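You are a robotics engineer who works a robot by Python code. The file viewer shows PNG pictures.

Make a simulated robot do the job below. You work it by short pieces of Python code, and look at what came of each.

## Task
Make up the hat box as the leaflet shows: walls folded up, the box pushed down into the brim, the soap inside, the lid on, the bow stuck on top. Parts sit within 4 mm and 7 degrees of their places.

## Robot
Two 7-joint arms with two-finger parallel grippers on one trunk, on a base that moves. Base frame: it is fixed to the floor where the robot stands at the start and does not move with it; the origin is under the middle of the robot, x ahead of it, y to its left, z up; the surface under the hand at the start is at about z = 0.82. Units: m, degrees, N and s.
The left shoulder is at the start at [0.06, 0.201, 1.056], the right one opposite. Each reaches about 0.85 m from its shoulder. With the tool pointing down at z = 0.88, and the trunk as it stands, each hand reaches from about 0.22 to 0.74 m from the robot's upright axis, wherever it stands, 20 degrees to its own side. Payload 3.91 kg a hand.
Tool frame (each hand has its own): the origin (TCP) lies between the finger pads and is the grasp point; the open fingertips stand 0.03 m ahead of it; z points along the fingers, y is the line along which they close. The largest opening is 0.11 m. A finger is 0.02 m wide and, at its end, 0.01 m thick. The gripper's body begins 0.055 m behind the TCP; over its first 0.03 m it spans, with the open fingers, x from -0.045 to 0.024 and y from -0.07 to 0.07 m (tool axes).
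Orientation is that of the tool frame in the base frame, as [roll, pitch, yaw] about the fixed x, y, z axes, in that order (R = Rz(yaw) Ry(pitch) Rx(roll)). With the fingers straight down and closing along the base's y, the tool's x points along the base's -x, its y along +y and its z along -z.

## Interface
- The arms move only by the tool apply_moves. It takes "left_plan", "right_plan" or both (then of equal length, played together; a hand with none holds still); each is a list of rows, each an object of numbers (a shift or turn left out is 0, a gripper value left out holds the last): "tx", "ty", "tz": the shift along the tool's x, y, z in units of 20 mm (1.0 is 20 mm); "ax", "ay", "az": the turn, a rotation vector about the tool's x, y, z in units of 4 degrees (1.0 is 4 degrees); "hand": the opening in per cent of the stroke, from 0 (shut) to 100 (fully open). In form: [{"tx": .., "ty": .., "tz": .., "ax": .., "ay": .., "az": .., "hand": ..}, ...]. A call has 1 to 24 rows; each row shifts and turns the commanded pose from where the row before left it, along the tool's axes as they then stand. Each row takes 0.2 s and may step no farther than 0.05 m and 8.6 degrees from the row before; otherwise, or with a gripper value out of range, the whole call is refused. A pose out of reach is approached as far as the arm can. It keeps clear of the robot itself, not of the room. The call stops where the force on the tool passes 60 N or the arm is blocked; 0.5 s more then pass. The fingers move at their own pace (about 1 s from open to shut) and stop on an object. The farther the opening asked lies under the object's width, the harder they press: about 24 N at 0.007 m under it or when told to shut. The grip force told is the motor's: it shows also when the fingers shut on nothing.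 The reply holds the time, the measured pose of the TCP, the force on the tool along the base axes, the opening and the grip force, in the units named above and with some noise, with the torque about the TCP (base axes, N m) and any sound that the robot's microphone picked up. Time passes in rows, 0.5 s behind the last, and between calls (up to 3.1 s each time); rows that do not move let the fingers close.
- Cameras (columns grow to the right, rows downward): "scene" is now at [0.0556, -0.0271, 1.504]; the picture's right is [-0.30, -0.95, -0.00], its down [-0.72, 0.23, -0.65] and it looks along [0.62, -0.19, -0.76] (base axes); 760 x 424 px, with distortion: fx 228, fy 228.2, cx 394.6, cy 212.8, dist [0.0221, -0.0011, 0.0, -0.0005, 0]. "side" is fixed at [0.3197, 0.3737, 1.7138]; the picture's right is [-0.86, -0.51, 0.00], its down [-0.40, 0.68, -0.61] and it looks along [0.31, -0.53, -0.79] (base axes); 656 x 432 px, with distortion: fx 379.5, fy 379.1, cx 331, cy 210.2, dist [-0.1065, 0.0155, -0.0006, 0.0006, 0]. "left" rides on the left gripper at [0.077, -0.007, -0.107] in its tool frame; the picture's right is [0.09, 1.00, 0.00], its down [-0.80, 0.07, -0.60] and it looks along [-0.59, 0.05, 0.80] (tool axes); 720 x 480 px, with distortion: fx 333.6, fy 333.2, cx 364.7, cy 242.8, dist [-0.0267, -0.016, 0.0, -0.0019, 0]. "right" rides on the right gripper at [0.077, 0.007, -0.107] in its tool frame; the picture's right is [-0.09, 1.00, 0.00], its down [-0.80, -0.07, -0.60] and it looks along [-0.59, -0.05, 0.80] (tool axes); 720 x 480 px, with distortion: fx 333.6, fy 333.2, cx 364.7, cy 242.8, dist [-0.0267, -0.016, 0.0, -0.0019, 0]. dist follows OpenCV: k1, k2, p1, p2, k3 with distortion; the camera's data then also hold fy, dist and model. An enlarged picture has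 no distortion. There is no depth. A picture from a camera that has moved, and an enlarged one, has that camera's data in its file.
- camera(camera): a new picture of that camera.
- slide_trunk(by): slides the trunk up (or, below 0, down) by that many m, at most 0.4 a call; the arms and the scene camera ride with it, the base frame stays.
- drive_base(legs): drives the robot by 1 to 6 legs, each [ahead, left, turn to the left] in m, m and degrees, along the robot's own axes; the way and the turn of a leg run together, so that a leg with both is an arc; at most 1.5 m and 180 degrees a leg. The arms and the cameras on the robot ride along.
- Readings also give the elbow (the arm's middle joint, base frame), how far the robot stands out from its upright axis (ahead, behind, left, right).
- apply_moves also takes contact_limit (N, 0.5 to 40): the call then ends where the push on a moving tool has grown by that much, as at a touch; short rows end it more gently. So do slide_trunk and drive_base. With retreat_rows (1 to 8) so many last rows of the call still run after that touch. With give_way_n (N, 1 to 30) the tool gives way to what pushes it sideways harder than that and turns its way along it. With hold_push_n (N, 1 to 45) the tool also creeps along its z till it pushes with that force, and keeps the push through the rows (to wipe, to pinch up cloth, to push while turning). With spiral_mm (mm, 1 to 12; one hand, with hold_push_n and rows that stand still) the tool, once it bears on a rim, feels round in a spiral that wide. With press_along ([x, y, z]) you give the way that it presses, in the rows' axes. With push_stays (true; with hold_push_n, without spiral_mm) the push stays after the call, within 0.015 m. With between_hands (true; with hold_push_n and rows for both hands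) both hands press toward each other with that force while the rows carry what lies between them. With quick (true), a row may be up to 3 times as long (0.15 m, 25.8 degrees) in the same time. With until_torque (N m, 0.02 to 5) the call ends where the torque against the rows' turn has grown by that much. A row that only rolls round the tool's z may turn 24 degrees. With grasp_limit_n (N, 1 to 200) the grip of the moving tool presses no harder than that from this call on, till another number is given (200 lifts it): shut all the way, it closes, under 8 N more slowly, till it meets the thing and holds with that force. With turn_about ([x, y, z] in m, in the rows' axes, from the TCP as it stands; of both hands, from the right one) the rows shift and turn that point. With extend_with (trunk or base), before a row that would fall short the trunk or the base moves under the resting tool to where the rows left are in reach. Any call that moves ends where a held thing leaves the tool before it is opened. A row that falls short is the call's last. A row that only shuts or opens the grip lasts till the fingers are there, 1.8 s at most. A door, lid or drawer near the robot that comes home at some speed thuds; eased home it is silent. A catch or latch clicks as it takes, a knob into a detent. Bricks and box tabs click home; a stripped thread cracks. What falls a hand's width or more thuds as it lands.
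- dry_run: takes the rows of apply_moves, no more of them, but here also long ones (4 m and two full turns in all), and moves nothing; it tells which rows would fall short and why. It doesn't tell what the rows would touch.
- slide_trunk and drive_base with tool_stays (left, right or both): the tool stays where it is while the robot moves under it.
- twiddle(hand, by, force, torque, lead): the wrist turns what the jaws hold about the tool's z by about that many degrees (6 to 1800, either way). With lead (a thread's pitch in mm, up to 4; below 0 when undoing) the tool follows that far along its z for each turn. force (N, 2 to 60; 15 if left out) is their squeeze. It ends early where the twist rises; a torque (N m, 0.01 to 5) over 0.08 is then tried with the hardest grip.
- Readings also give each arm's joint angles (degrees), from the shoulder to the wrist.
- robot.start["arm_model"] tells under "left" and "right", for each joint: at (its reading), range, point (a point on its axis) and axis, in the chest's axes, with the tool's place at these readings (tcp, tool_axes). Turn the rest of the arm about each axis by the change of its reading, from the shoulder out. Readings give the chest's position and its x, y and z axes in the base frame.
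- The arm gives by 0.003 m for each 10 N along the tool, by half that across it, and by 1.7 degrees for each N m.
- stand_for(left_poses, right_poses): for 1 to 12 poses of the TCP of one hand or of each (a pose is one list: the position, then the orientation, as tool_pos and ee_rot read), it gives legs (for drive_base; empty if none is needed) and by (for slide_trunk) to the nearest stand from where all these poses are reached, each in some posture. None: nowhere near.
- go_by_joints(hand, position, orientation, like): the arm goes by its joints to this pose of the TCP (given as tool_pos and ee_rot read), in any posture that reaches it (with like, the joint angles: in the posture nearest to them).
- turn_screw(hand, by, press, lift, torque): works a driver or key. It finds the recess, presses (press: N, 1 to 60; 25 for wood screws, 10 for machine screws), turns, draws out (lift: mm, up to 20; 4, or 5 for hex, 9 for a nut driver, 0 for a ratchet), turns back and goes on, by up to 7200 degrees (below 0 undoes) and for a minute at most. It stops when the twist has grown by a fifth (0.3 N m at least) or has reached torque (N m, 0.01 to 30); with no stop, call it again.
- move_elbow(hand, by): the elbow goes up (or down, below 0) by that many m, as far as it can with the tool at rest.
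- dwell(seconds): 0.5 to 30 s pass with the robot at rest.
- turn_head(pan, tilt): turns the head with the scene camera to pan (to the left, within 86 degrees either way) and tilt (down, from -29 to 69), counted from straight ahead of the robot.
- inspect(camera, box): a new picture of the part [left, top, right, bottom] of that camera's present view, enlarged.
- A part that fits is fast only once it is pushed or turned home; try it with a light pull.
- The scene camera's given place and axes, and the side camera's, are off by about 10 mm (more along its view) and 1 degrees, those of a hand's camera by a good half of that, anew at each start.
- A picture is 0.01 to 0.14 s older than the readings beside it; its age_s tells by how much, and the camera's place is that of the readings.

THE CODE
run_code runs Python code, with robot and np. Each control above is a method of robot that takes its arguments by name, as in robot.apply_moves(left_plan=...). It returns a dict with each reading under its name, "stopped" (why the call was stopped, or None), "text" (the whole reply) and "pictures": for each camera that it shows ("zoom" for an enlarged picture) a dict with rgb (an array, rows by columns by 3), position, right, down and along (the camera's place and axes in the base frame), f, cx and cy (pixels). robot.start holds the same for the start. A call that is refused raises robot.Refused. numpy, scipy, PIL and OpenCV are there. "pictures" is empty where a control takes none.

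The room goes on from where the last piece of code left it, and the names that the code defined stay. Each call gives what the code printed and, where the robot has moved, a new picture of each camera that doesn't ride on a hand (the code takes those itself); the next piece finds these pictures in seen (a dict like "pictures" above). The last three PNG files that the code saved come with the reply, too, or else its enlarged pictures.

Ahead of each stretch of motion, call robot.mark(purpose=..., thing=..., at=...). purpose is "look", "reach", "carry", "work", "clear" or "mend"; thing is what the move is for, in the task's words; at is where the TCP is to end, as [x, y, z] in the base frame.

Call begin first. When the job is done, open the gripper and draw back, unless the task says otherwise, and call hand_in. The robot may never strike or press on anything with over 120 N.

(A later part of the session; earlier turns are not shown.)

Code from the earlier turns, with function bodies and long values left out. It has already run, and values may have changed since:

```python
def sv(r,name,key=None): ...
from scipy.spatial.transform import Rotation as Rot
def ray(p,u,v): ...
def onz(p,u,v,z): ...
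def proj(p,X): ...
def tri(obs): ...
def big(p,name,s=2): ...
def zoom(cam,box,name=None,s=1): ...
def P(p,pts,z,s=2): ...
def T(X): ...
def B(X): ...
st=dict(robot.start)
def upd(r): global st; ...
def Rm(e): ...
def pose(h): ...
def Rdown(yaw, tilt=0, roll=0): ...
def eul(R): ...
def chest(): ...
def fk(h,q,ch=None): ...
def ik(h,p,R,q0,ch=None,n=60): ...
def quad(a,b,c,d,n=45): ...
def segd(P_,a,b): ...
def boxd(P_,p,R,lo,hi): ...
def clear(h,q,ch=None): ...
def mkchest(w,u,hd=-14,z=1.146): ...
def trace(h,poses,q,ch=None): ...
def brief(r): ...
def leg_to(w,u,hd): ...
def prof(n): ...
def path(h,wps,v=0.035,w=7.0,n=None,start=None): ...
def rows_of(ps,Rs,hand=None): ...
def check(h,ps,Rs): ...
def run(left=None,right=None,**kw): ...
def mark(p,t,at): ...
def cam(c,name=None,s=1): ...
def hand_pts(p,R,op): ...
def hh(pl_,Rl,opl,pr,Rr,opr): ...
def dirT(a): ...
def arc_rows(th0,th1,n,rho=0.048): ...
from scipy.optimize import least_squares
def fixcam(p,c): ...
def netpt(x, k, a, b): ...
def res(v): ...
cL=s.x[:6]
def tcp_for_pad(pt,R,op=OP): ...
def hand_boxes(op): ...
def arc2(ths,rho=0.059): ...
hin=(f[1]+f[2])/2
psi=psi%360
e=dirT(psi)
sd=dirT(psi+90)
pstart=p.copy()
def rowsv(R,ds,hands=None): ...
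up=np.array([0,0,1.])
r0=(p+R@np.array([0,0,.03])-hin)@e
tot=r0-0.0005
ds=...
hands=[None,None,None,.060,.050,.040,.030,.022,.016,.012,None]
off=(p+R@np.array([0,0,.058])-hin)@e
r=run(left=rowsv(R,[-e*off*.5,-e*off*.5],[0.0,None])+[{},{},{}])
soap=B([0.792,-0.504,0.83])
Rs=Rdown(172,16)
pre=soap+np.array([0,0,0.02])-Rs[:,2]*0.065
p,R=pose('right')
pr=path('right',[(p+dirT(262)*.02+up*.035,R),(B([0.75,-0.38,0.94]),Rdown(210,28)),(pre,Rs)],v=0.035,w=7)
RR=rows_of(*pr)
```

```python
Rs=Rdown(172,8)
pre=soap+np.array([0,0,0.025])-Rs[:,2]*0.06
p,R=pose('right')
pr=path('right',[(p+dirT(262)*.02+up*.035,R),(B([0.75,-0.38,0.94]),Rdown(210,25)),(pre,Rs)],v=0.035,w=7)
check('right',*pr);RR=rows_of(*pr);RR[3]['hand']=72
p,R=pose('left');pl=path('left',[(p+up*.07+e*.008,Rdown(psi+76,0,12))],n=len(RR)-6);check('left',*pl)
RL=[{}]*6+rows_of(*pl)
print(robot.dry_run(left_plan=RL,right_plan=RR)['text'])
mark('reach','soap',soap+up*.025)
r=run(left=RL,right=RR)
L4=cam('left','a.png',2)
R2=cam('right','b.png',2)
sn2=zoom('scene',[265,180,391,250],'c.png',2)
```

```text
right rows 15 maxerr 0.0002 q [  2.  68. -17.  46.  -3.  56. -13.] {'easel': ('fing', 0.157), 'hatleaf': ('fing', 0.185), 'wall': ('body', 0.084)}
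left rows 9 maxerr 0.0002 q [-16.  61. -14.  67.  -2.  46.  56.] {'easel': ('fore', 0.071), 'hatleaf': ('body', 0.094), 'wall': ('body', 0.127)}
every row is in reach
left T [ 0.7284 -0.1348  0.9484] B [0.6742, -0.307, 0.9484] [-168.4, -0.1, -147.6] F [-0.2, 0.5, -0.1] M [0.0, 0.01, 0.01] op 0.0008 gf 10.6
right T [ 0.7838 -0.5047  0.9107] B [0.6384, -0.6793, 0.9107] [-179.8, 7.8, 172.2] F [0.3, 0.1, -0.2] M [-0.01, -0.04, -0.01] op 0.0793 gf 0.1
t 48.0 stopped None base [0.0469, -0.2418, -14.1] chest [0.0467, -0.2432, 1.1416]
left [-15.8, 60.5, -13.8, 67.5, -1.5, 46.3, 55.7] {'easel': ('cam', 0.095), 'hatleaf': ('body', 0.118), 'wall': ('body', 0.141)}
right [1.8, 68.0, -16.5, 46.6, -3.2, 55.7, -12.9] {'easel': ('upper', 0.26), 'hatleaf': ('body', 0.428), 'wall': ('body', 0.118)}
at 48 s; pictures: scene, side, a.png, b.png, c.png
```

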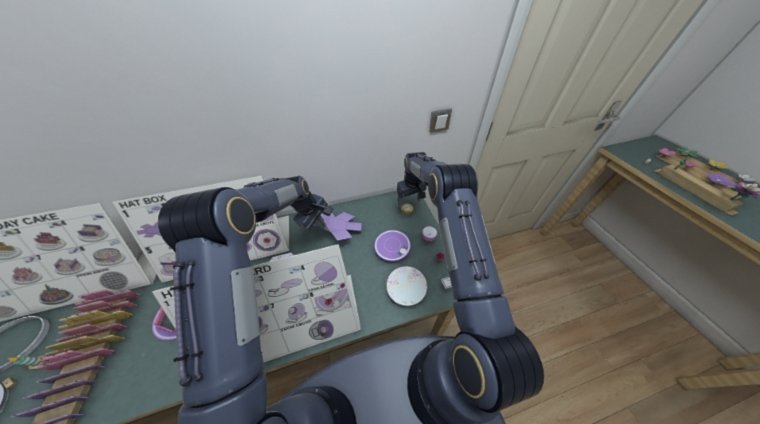

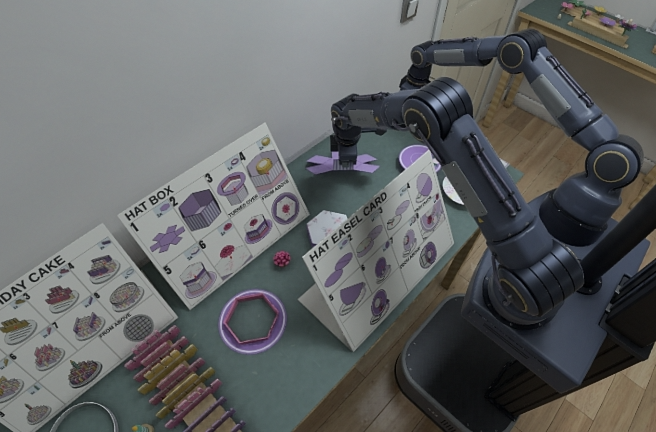

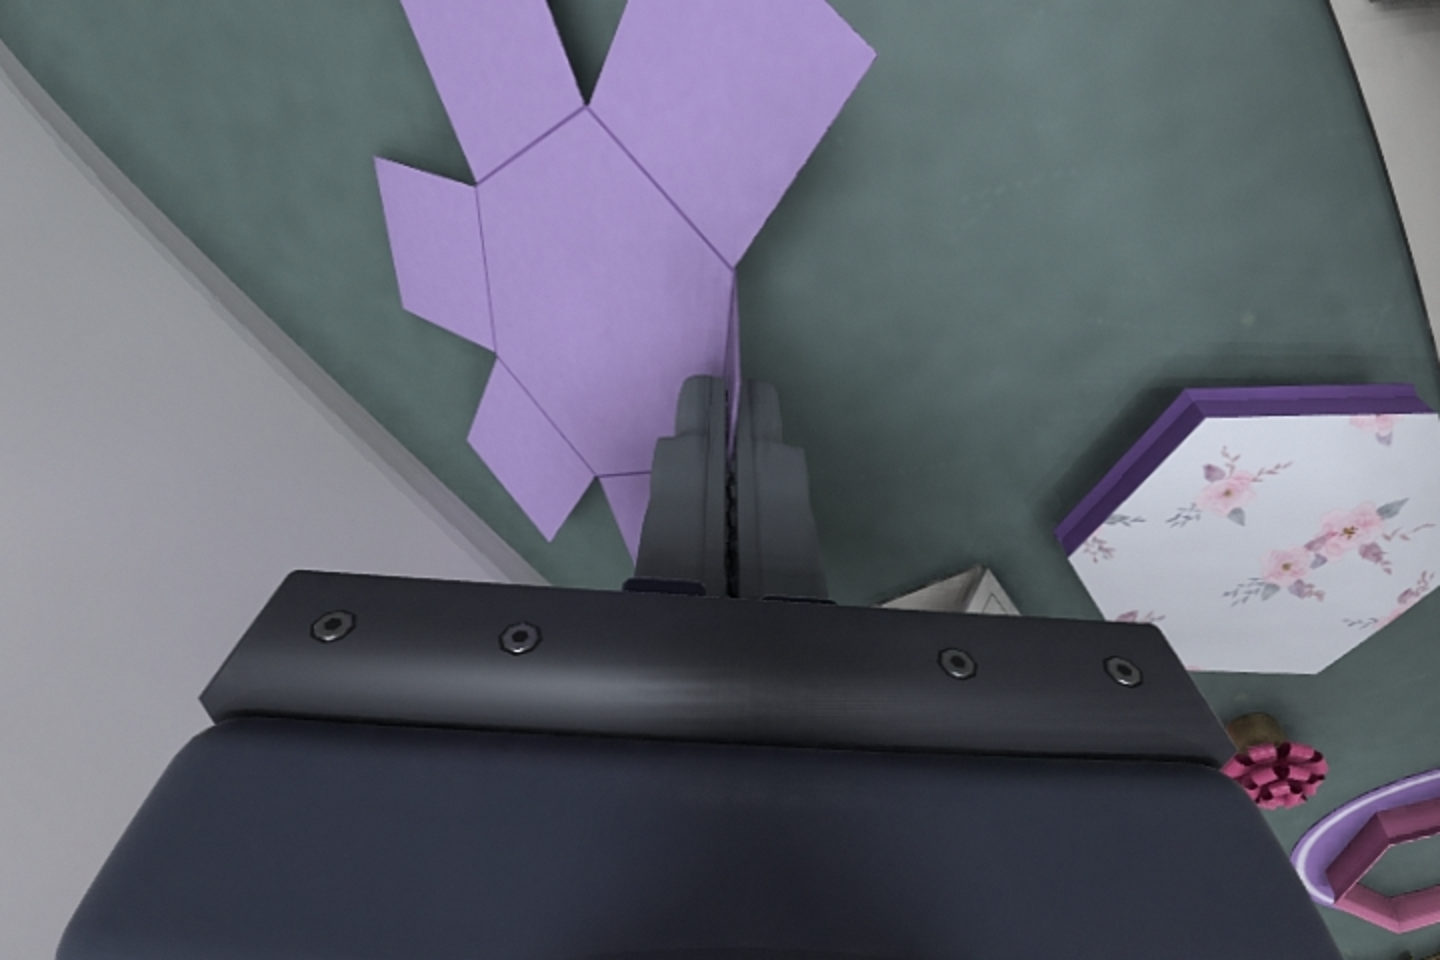

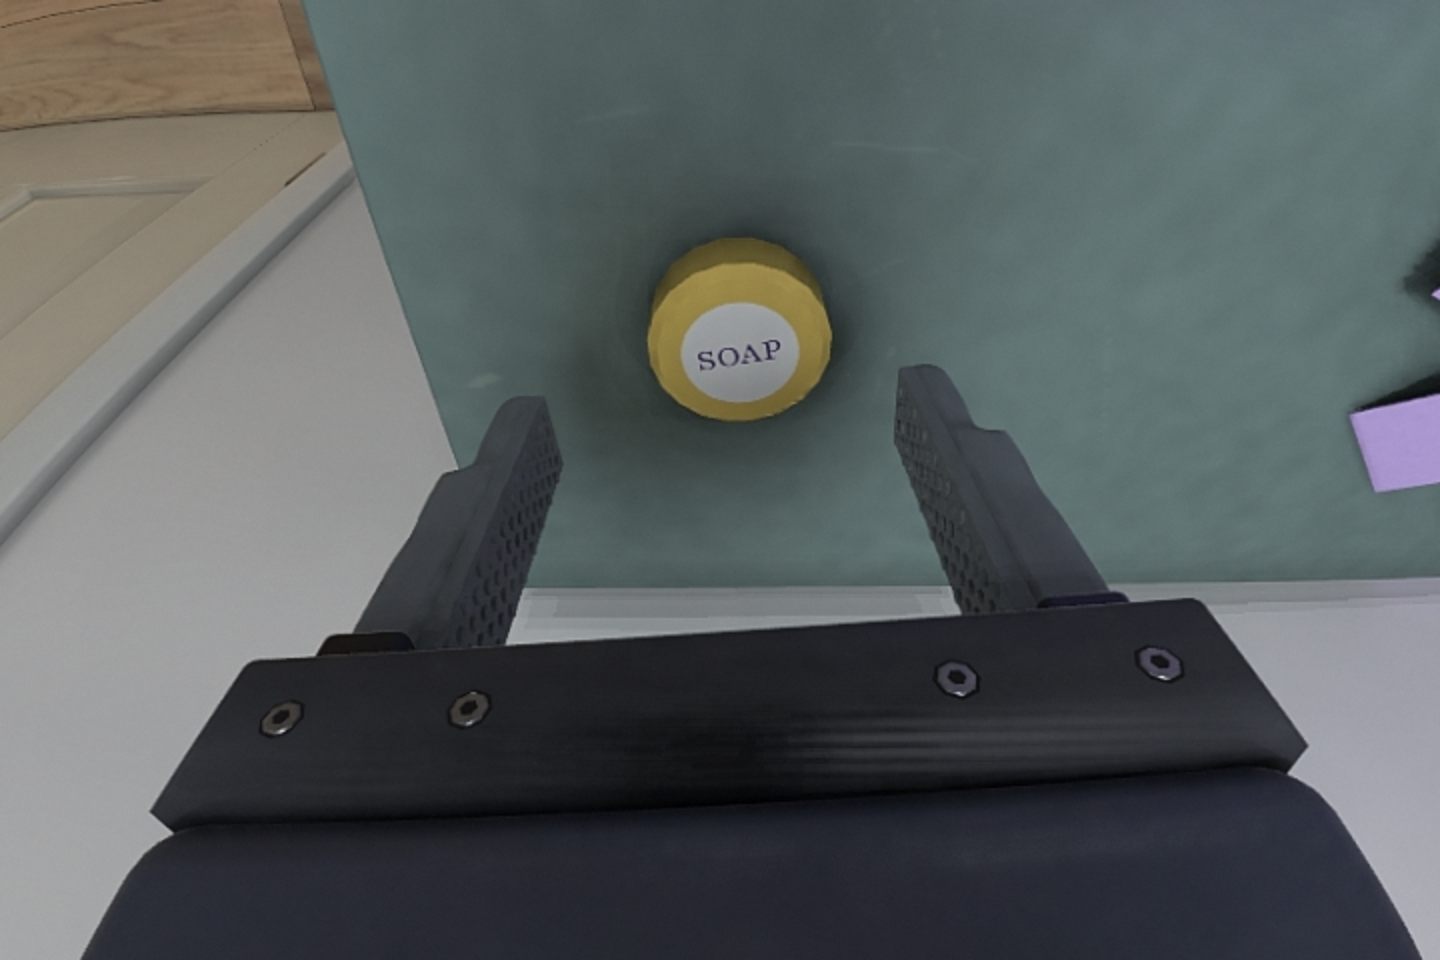

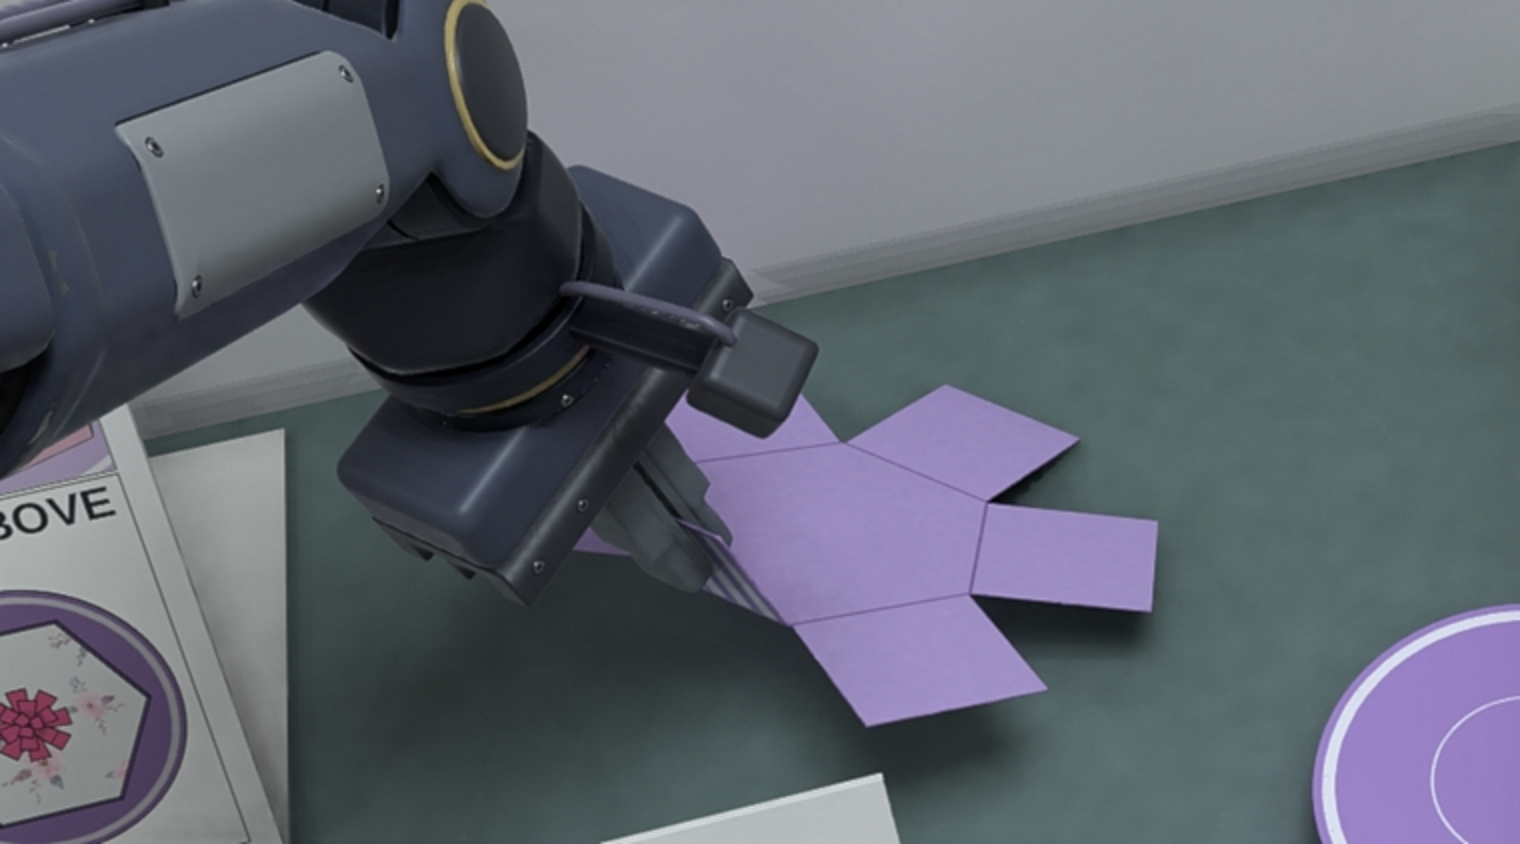

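```python
AP=0.0537;VV=AP*np.tan(np.pi/6);LN=0.0592
def netloc(k,a,b):
    an=np.radians(60*k);return np.array([a*np.cos(an)-b*np.sin(an),a*np.sin(an)+b*np.cos(an),0])
def fitnet(obs,x0):
    def rs(x):
        Rn=Rot.from_rotvec(x[3:6]).as_matrix();o=[]
        for pic,pts in obs:
            o+=list((proj(pic,[x[:3]+Rn@netloc(*a) for a,_ in pts])-(np.array([b for _,b in pts])+.5)/2+.5).ravel())
        return np.array(o)
    s=least_squares(rs,x0,x_scale=.001);return s.x[:3],Rot.from_rotvec(s.x[3:]).as_matrix(),np.abs(s.fun).max()
pts=[((0,AP,VV),(735,268)),((1,AP,VV),(587,105)),((2,AP,VV),(477,185)),((3,AP,VV),(497,354)),((4,AP,VV),(597,477))]
c,Rn,er=fitnet([(fixcam(L4,cL),pts)],np.r_[B([.77,-.17,.86]),0,0,np.radians(122)])
p,R=pose('left');print(T(c),er,'tilt',np.degrees(np.arccos(Rn[2,2])),'fold',np.degrees(np.arccos(Rn[:,0]@(-R[:,2]))),'hinge in tool',(c+Rn@netloc(0,AP,0)-p)@R,'far tip',T(c+Rn@netloc(3,AP+LN,0)))
print(proj(fixcam(L4,cL),[c+Rn@netloc(3,AP+LN,.03),c+Rn@netloc(3,AP+LN,-.03)])*2)
# right camera against its fingertips
p,R=pose('right')
def res(c):
    q=fixcam(R2,c);tips=[p+R@np.array([sx*.0087,sy*.0396,.0295]) for sy in(-1,1) for sx in(1,-1)]
    return np.r_[(proj(q,tips)-np.array([(545,397),(563,462),(898,368),(894,437)])/2+.25).ravel()/1.,c[:3]/.005,c[3:]/.012]
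s=least_squares(res,np.zeros(6),x_scale=.001);cR=s.x;print(cR,s.fun[:8])
q=fixcam(R2,cR)
for z in(0.840,0.843,0.846):
    t=P(q,[(740,352),(648,342),(832,340),(740,421),(740,262)],z);print(z,T(t[0]),np.linalg.norm(t[1]-t[2]),(t[0]-p)@R)
print('bottom near edge',T(P(q,[(740,237)],0.8212)))
```

```text
[[ 0.7774 -0.1698  0.8685]] 0.4856809809592164 tilt 24.964070458192502 fold 53.44703069511322 hinge in tool [-0.0084  0.0009  0.0582] far tip [[ 0.8517 -0.2401  0.8209]]
[[407.6771 308.2908]
 [379.9604 156.9867]]
[ 0.0009 -0.0026  0.0026  0.0047  0.0004  0.0007] [-0.0606  0.3436 -0.0021 -0.4213  0.101   0.5299 -0.0253 -0.5606]
0.84 [[ 0.7968 -0.4993  0.84  ]] 0.0517566229767133 [-0.0038  0.0042  0.0719]
0.843 [[ 0.7948 -0.4994  0.843 ]] 0.050804194200798326 [-0.0023  0.0043  0.0686]
0.846 [[ 0.7929 -0.4995  0.846 ]] 0.04985176542488348 [-0.0008  0.0044  0.0654]
bottom near edge [[ 0.7712 -0.4996  0.8212]]
at 48 s; pictures: none, as the robot has not moved
```

```python
soap=B([0.7962,-0.4994,0.8315])
gs=soap+up*0.0-Rs[:,2]*0.0235   # fingertips about 4 mm over the table
print(T(gs),(gs+Rs@np.array([.01,0,.03]))[2])
pr=path('right',[(gs-Rs[:,2]*0.03,Rs),(gs,Rs)],n=5);check('right',*pr)
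p,R=pose('left');pl=path('left',[(p+up*.06+e*.012,Rdown(psi+76,0,26))],n=5);check('left',*pl)
mark('reach','soap',gs)
r=run(left=rows_of(*pl),right=rows_of(*pr))
L5=cam('left','a.png',2)
R3=cam('right','b.png',2)
sn2=zoom('scene',[265,180,391,250],'c.png',2)
```

```text
[[ 0.7929 -0.4997  0.8548]] 0.8236715265435791
right rows 5 maxerr 0.0002 q [  4.  77. -16.  39.  -3.  54. -13.] {'easel': ('upper', 0.235), 'hatleaf': ('body', 0.425), 'wall': ('body', 0.107)}
left rows 5 maxerr 0.0000 q [-11.  48.  -7.  81.   3.  34.  48.] {'easel': ('cam', 0.076), 'hatleaf': ('body', 0.117), 'wall': ('body', 0.14)}
left T [ 0.7183 -0.1244  1.0084] B [0.6669, -0.2945, 1.0084] [-154.0, -0.1, -147.5] F [0.2, -0.7, -0.3] M [-0.01, -0.02, 0.0] op 0.0008 gf 10.7
right T [ 0.7918 -0.4991  0.87  ] B [0.6475, -0.6758, 0.87] [177.8, 8.0, 171.9] F [-8.1, -1.2, 30.7] M [1.33, 0.26, 0.32] op 0.0794 gf 0.0
t 49.5 stopped None base [0.0468, -0.2418, -14.1] chest [0.0435, -0.2409, 1.1409]
left [-10.5, 47.9, -6.8, 80.4, 2.8, 33.6, 48.1] {'easel': ('cam', 0.074), 'hatleaf': ('fing', 0.135), 'wall': ('body', 0.164)}
right [4.9, 75.3, -14.5, 38.6, -1.9, 56.4, -14.1] {'easel': ('upper', 0.242), 'hatleaf': ('body', 0.424), 'wall': ('body', 0.109)}
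at 50 s; pictures: scene, side, a.png, b.png, c.png
```

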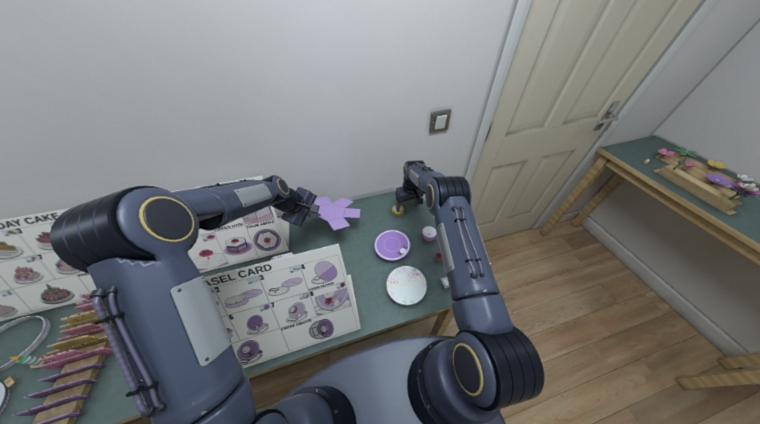

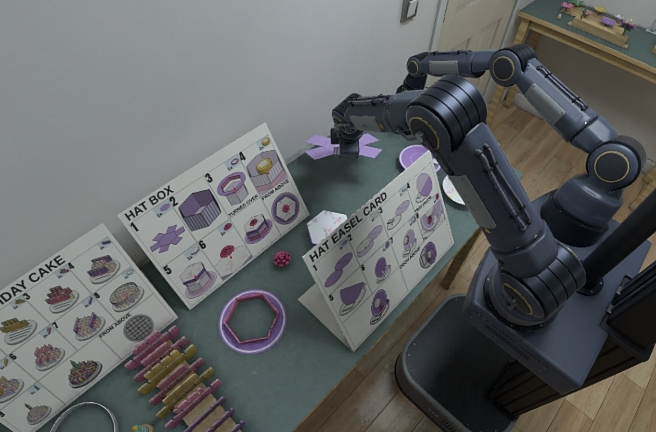

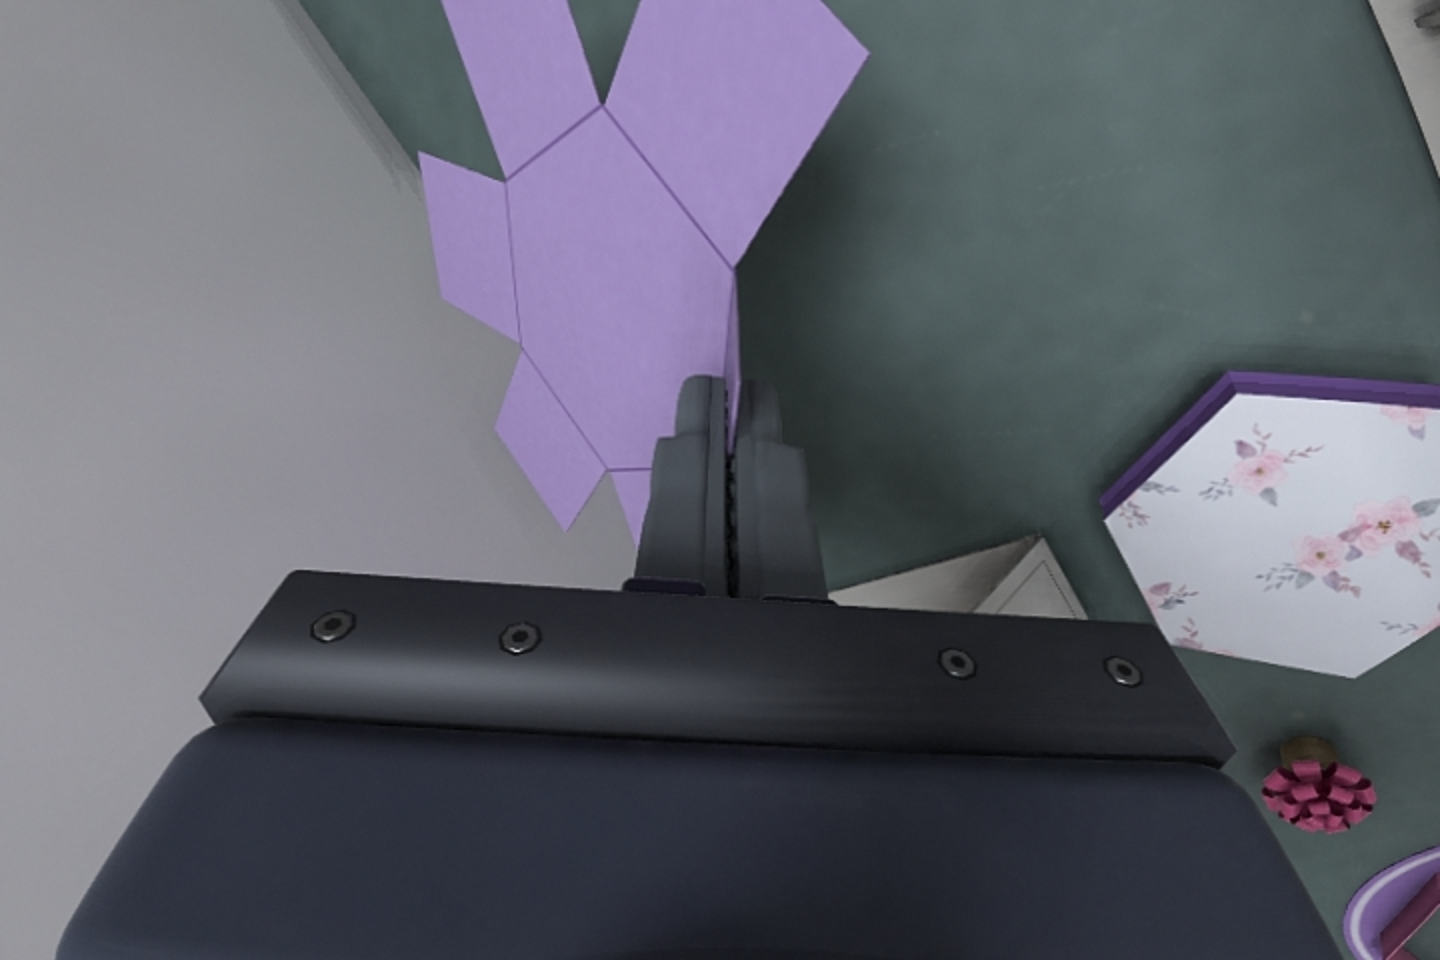

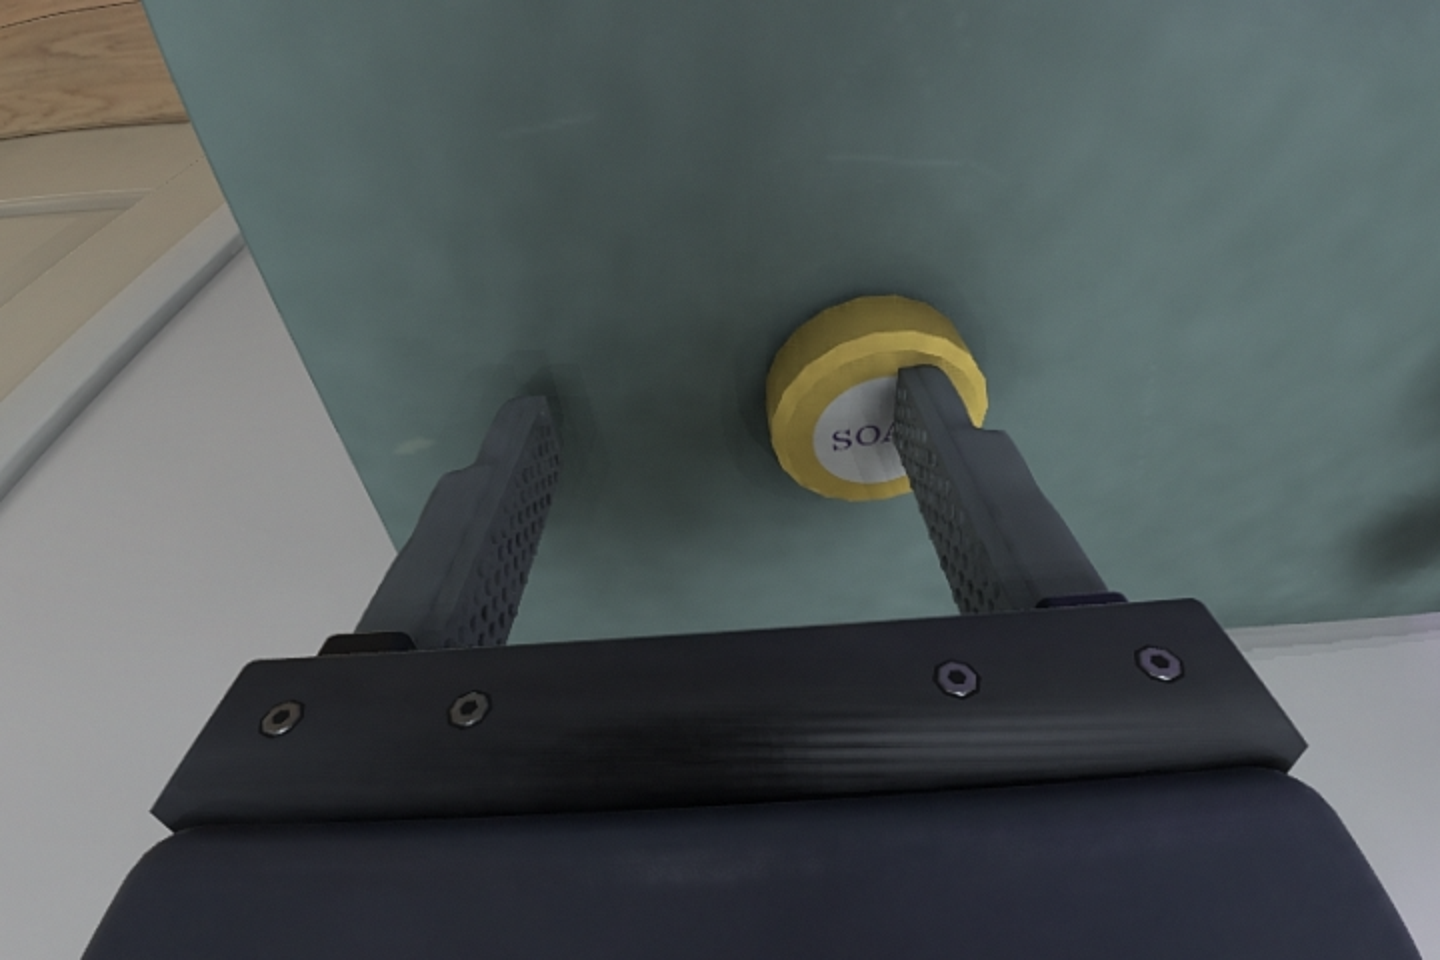

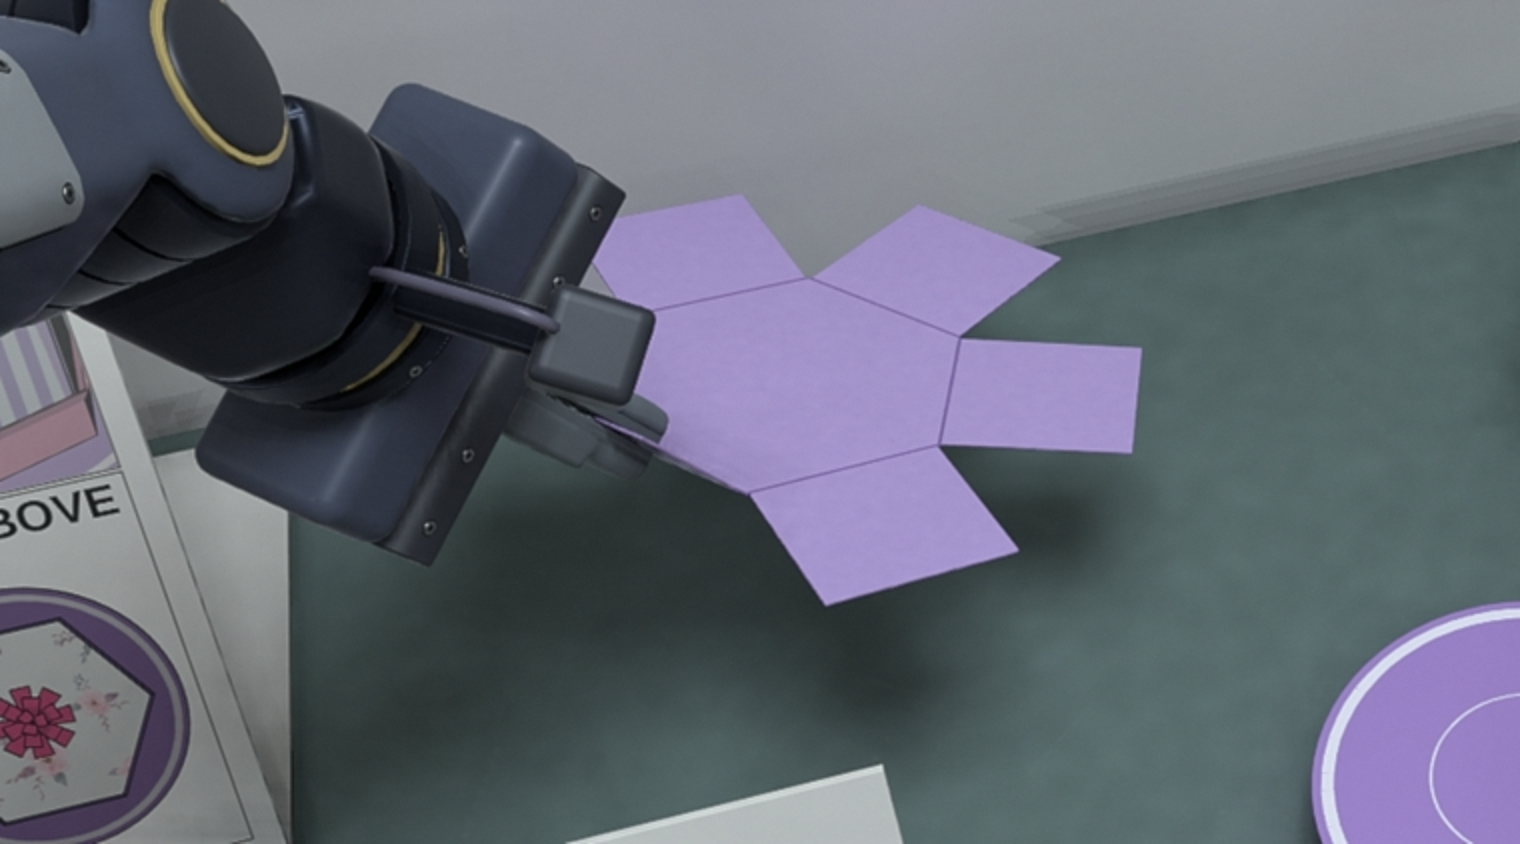

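```python
q=fixcam(R3,cR);t=P(q,[(872,428),(770,425),(987,400)],0.841);print(T(t),T(P(q,[(880,296)],0.8212)))
soap=t[0].copy();soap[2]=0.8315
gs2=soap-Rs[:,2]*0.0235
pr=path('right',[(gs+up*.028,Rs),(gs2-Rs[:,2]*0.032,Rs)],n=6,start=(gs,Rs));check('right',*pr)
mark('mend','soap',gs2-Rs[:,2]*0.032)
r=run(right=rows_of(*pr,hand=0.086))
R4=cam('right','b.png',2)
pts=[((0,AP,VV),(735,268)),((1,AP,VV),(604,105)),((2,AP,VV),(506,181)),((3,AP,VV),(522,347)),((4,AP,VV),(608,470))]
c,Rn,er=fitnet([(fixcam(L5,cL),pts)],np.r_[B([.77,-.17,.9]),0,0,np.radians(122)])
p,R=pose('left');print(T(c),er,'tilt',np.degrees(np.arccos(Rn[2,2])),'fold',np.degrees(np.arccos(Rn[:,0]@(-R[:,2]))),'hinge in tool',(c+Rn@netloc(0,AP,0)-p)@R,'far tip',T(c+Rn@netloc(3,AP+LN,0)))
L6=cam('left','a.png',2)
```

```text
[[ 0.7999 -0.4629  0.841 ]
 [ 0.7985 -0.4873  0.841 ]
 [ 0.7921 -0.4372  0.841 ]] [[ 0.7763 -0.4609  0.8212]]
right rows 6 maxerr 0.0002 q [ -0.  74. -16.  41.  -3.  56.  -9.] {'easel': ('fore', 0.228), 'hatleaf': ('body', 0.389), 'wall': ('body', 0.107)}
left T [ 0.7198 -0.1251  1.0093] B [0.6682, -0.2955, 1.0093] [-154.0, -0.1, -147.5] F [0.4, 0.3, -0.2] M [-0.01, -0.03, 0.01] op 0.0008 gf 10.8
right T [ 0.7904 -0.4611  0.8871] B [0.6554, -0.6386, 0.8871] [-180.0, 8.1, 171.8] F [-0.3, -0.3, -0.2] M [0.02, -0.02, 0.02] op 0.0863 gf 0.1
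t 51.1 stopped None base [0.0469, -0.2418, -14.1] chest [0.0457, -0.2416, 1.1401]
right [-1.0, 72.6, -16.6, 44.4, -3.4, 54.2, -8.3] {'easel': ('fore', 0.229), 'hatleaf': ('body', 0.385), 'wall': ('body', 0.112)}
[[ 0.7795 -0.1727  0.9415]] 0.33691066117387436 tilt 16.360405561494588 fold 47.65402343286742 hinge in tool [-0.0066  0.001   0.0581] far tip [[ 0.8581 -0.2473  0.9097]]
at 51 s; pictures: scene, side, b.png, a.png
```

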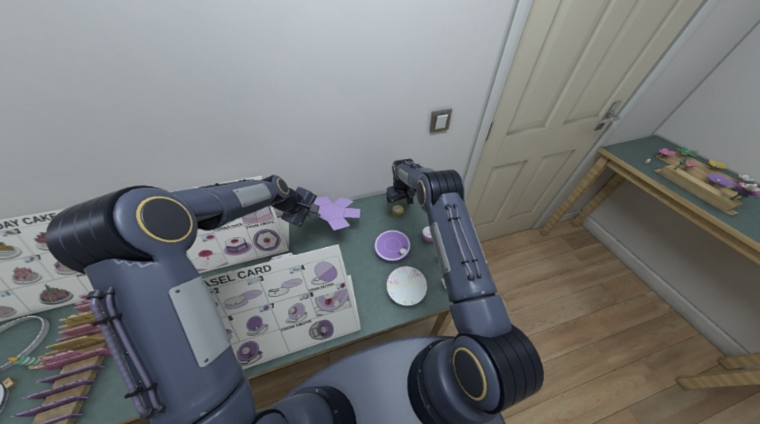

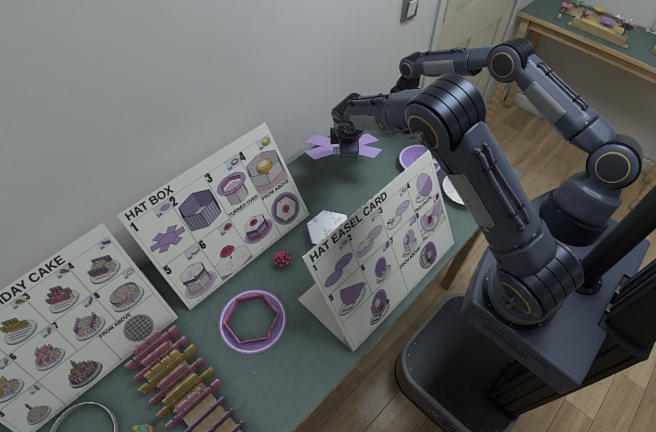

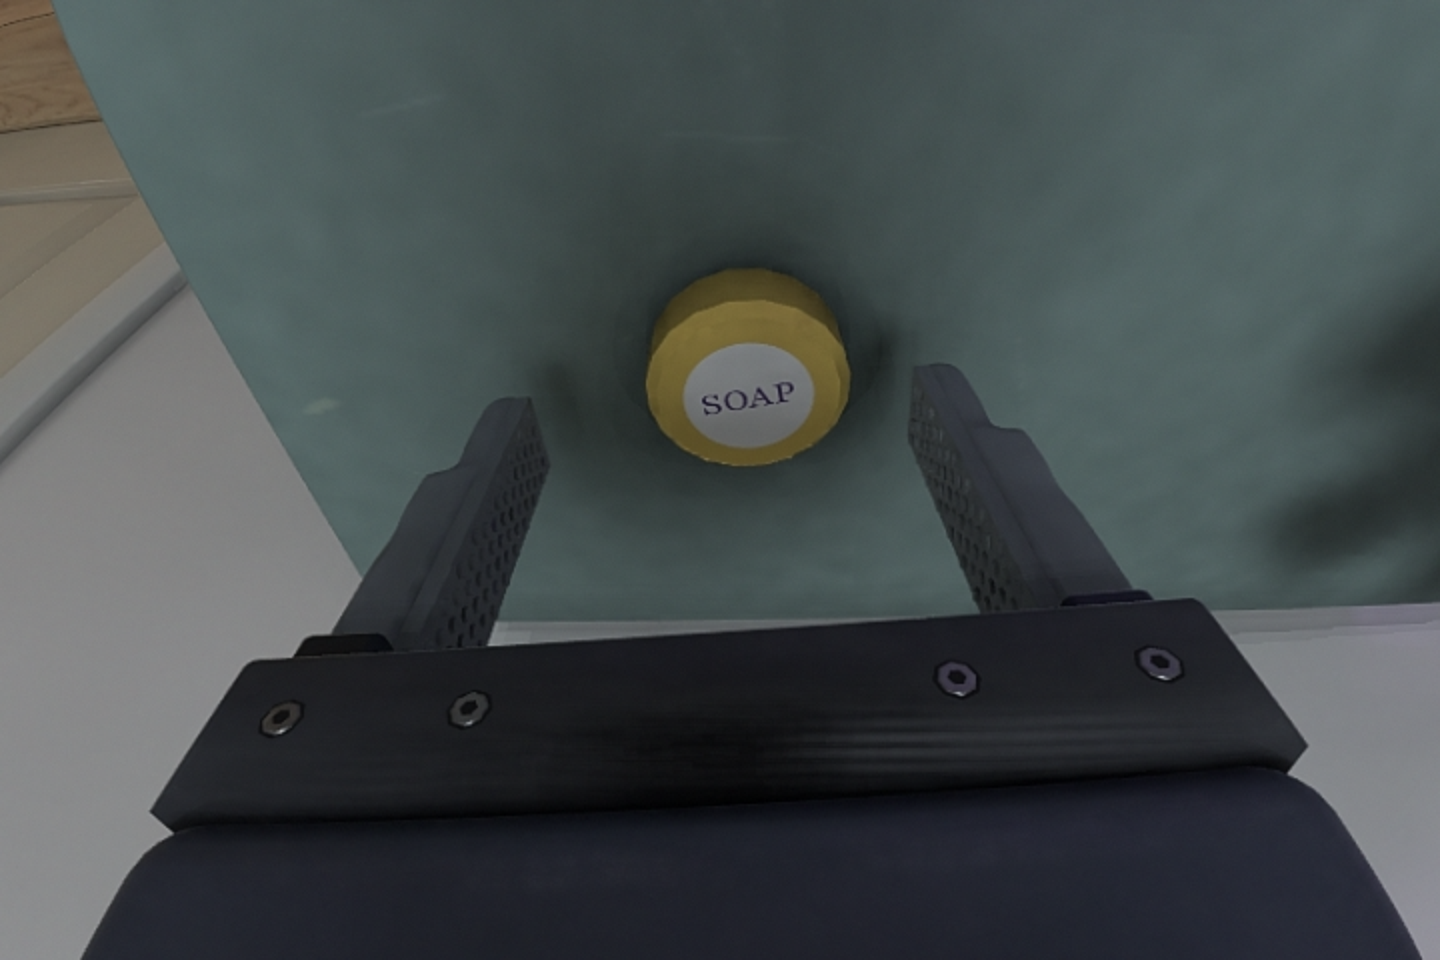

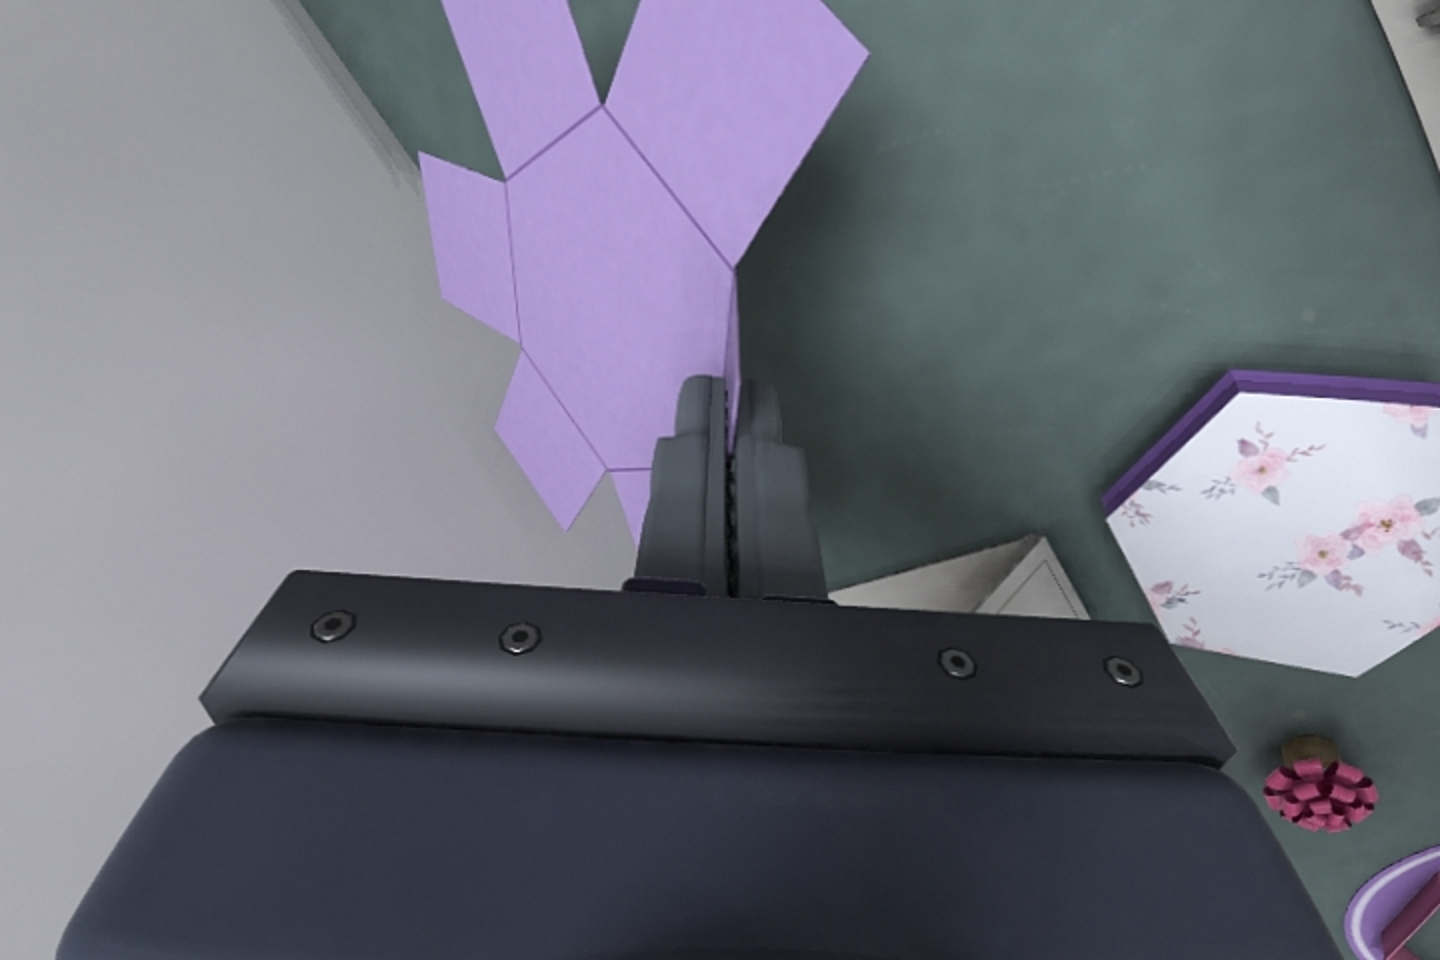

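```python
q=fixcam(R4,cR);t=P(q,[(749,394),(646,382),(850,378)],0.841);print(T(t),T(P(q,[(750,267)],0.8212)))
soap=t[0].copy();soap[2]=0.8315
gs2=soap-Rs[:,2]*0.0235
pr=path('right',[(gs2-Rs[:,2]*0.016,Rs),(gs2,Rs)],n=4)
mark('reach','soap',gs2)
r=run(right=rows_of(*pr),contact_limit=6)
if not r['stopped']:
    r=run(right=[{'hand':0}],grasp_limit_n=12)
R5=cam('right','b.png',2)
```

```text
[[ 0.7993 -0.4543  0.841 ]
 [ 0.7957 -0.4801  0.841 ]
 [ 0.7942 -0.4292  0.841 ]] [[ 0.7747 -0.4542  0.8212]]
left T [ 0.7199 -0.125   1.0092] B [0.6683, -0.2955, 1.0092] [-154.0, -0.1, -147.5] F [0.4, -0.3, 0.1] M [0.01, -0.03, -0.02] op 0.0008 gf 10.6
right T [ 0.7954 -0.4551  0.8548] B [0.6617, -0.634, 0.8548] [-180.0, 7.9, 172.3] F [0.0, -0.5, -0.6] M [-0.02, -0.01, -0.01] op 0.0863 gf 0.0
t 52.9 stopped None base [0.0469, -0.2418, -14.1] chest [0.0458, -0.2417, 1.1401]
right [0.2, 77.6, -16.2, 40.3, -3.4, 53.3, -8.4] {'easel': ('upper', 0.215), 'hatleaf': ('body', 0.379), 'wall': ('body', 0.106)}
left T [ 0.7199 -0.125   1.0092] B [0.6683, -0.2955, 1.0092] [-154.0, -0.1, -147.5] F [-0.1, 0.1, -0.3] M [0.0, 0.0, 0.01] op 0.0008 gf 10.8
right T [ 0.7944 -0.4563  0.8538] B [0.6604, -0.6349, 0.8538] [-179.9, 8.0, 172.3] F [0.1, -0.1, 0.1] M [-0.01, -0.03, 0.01] op 0.0528 gf 10.9
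t 54.9 stopped None base [0.0469, -0.2418, -14.1] chest [0.0457, -0.2417, 1.1401]
right [0.1, 77.5, -16.3, 40.5, -3.5, 53.2, -8.4] {'easel': ('upper', 0.215), 'hatleaf': ('body', 0.379), 'wall': ('body', 0.107)}
at 55 s; pictures: scene, side, b.png
```

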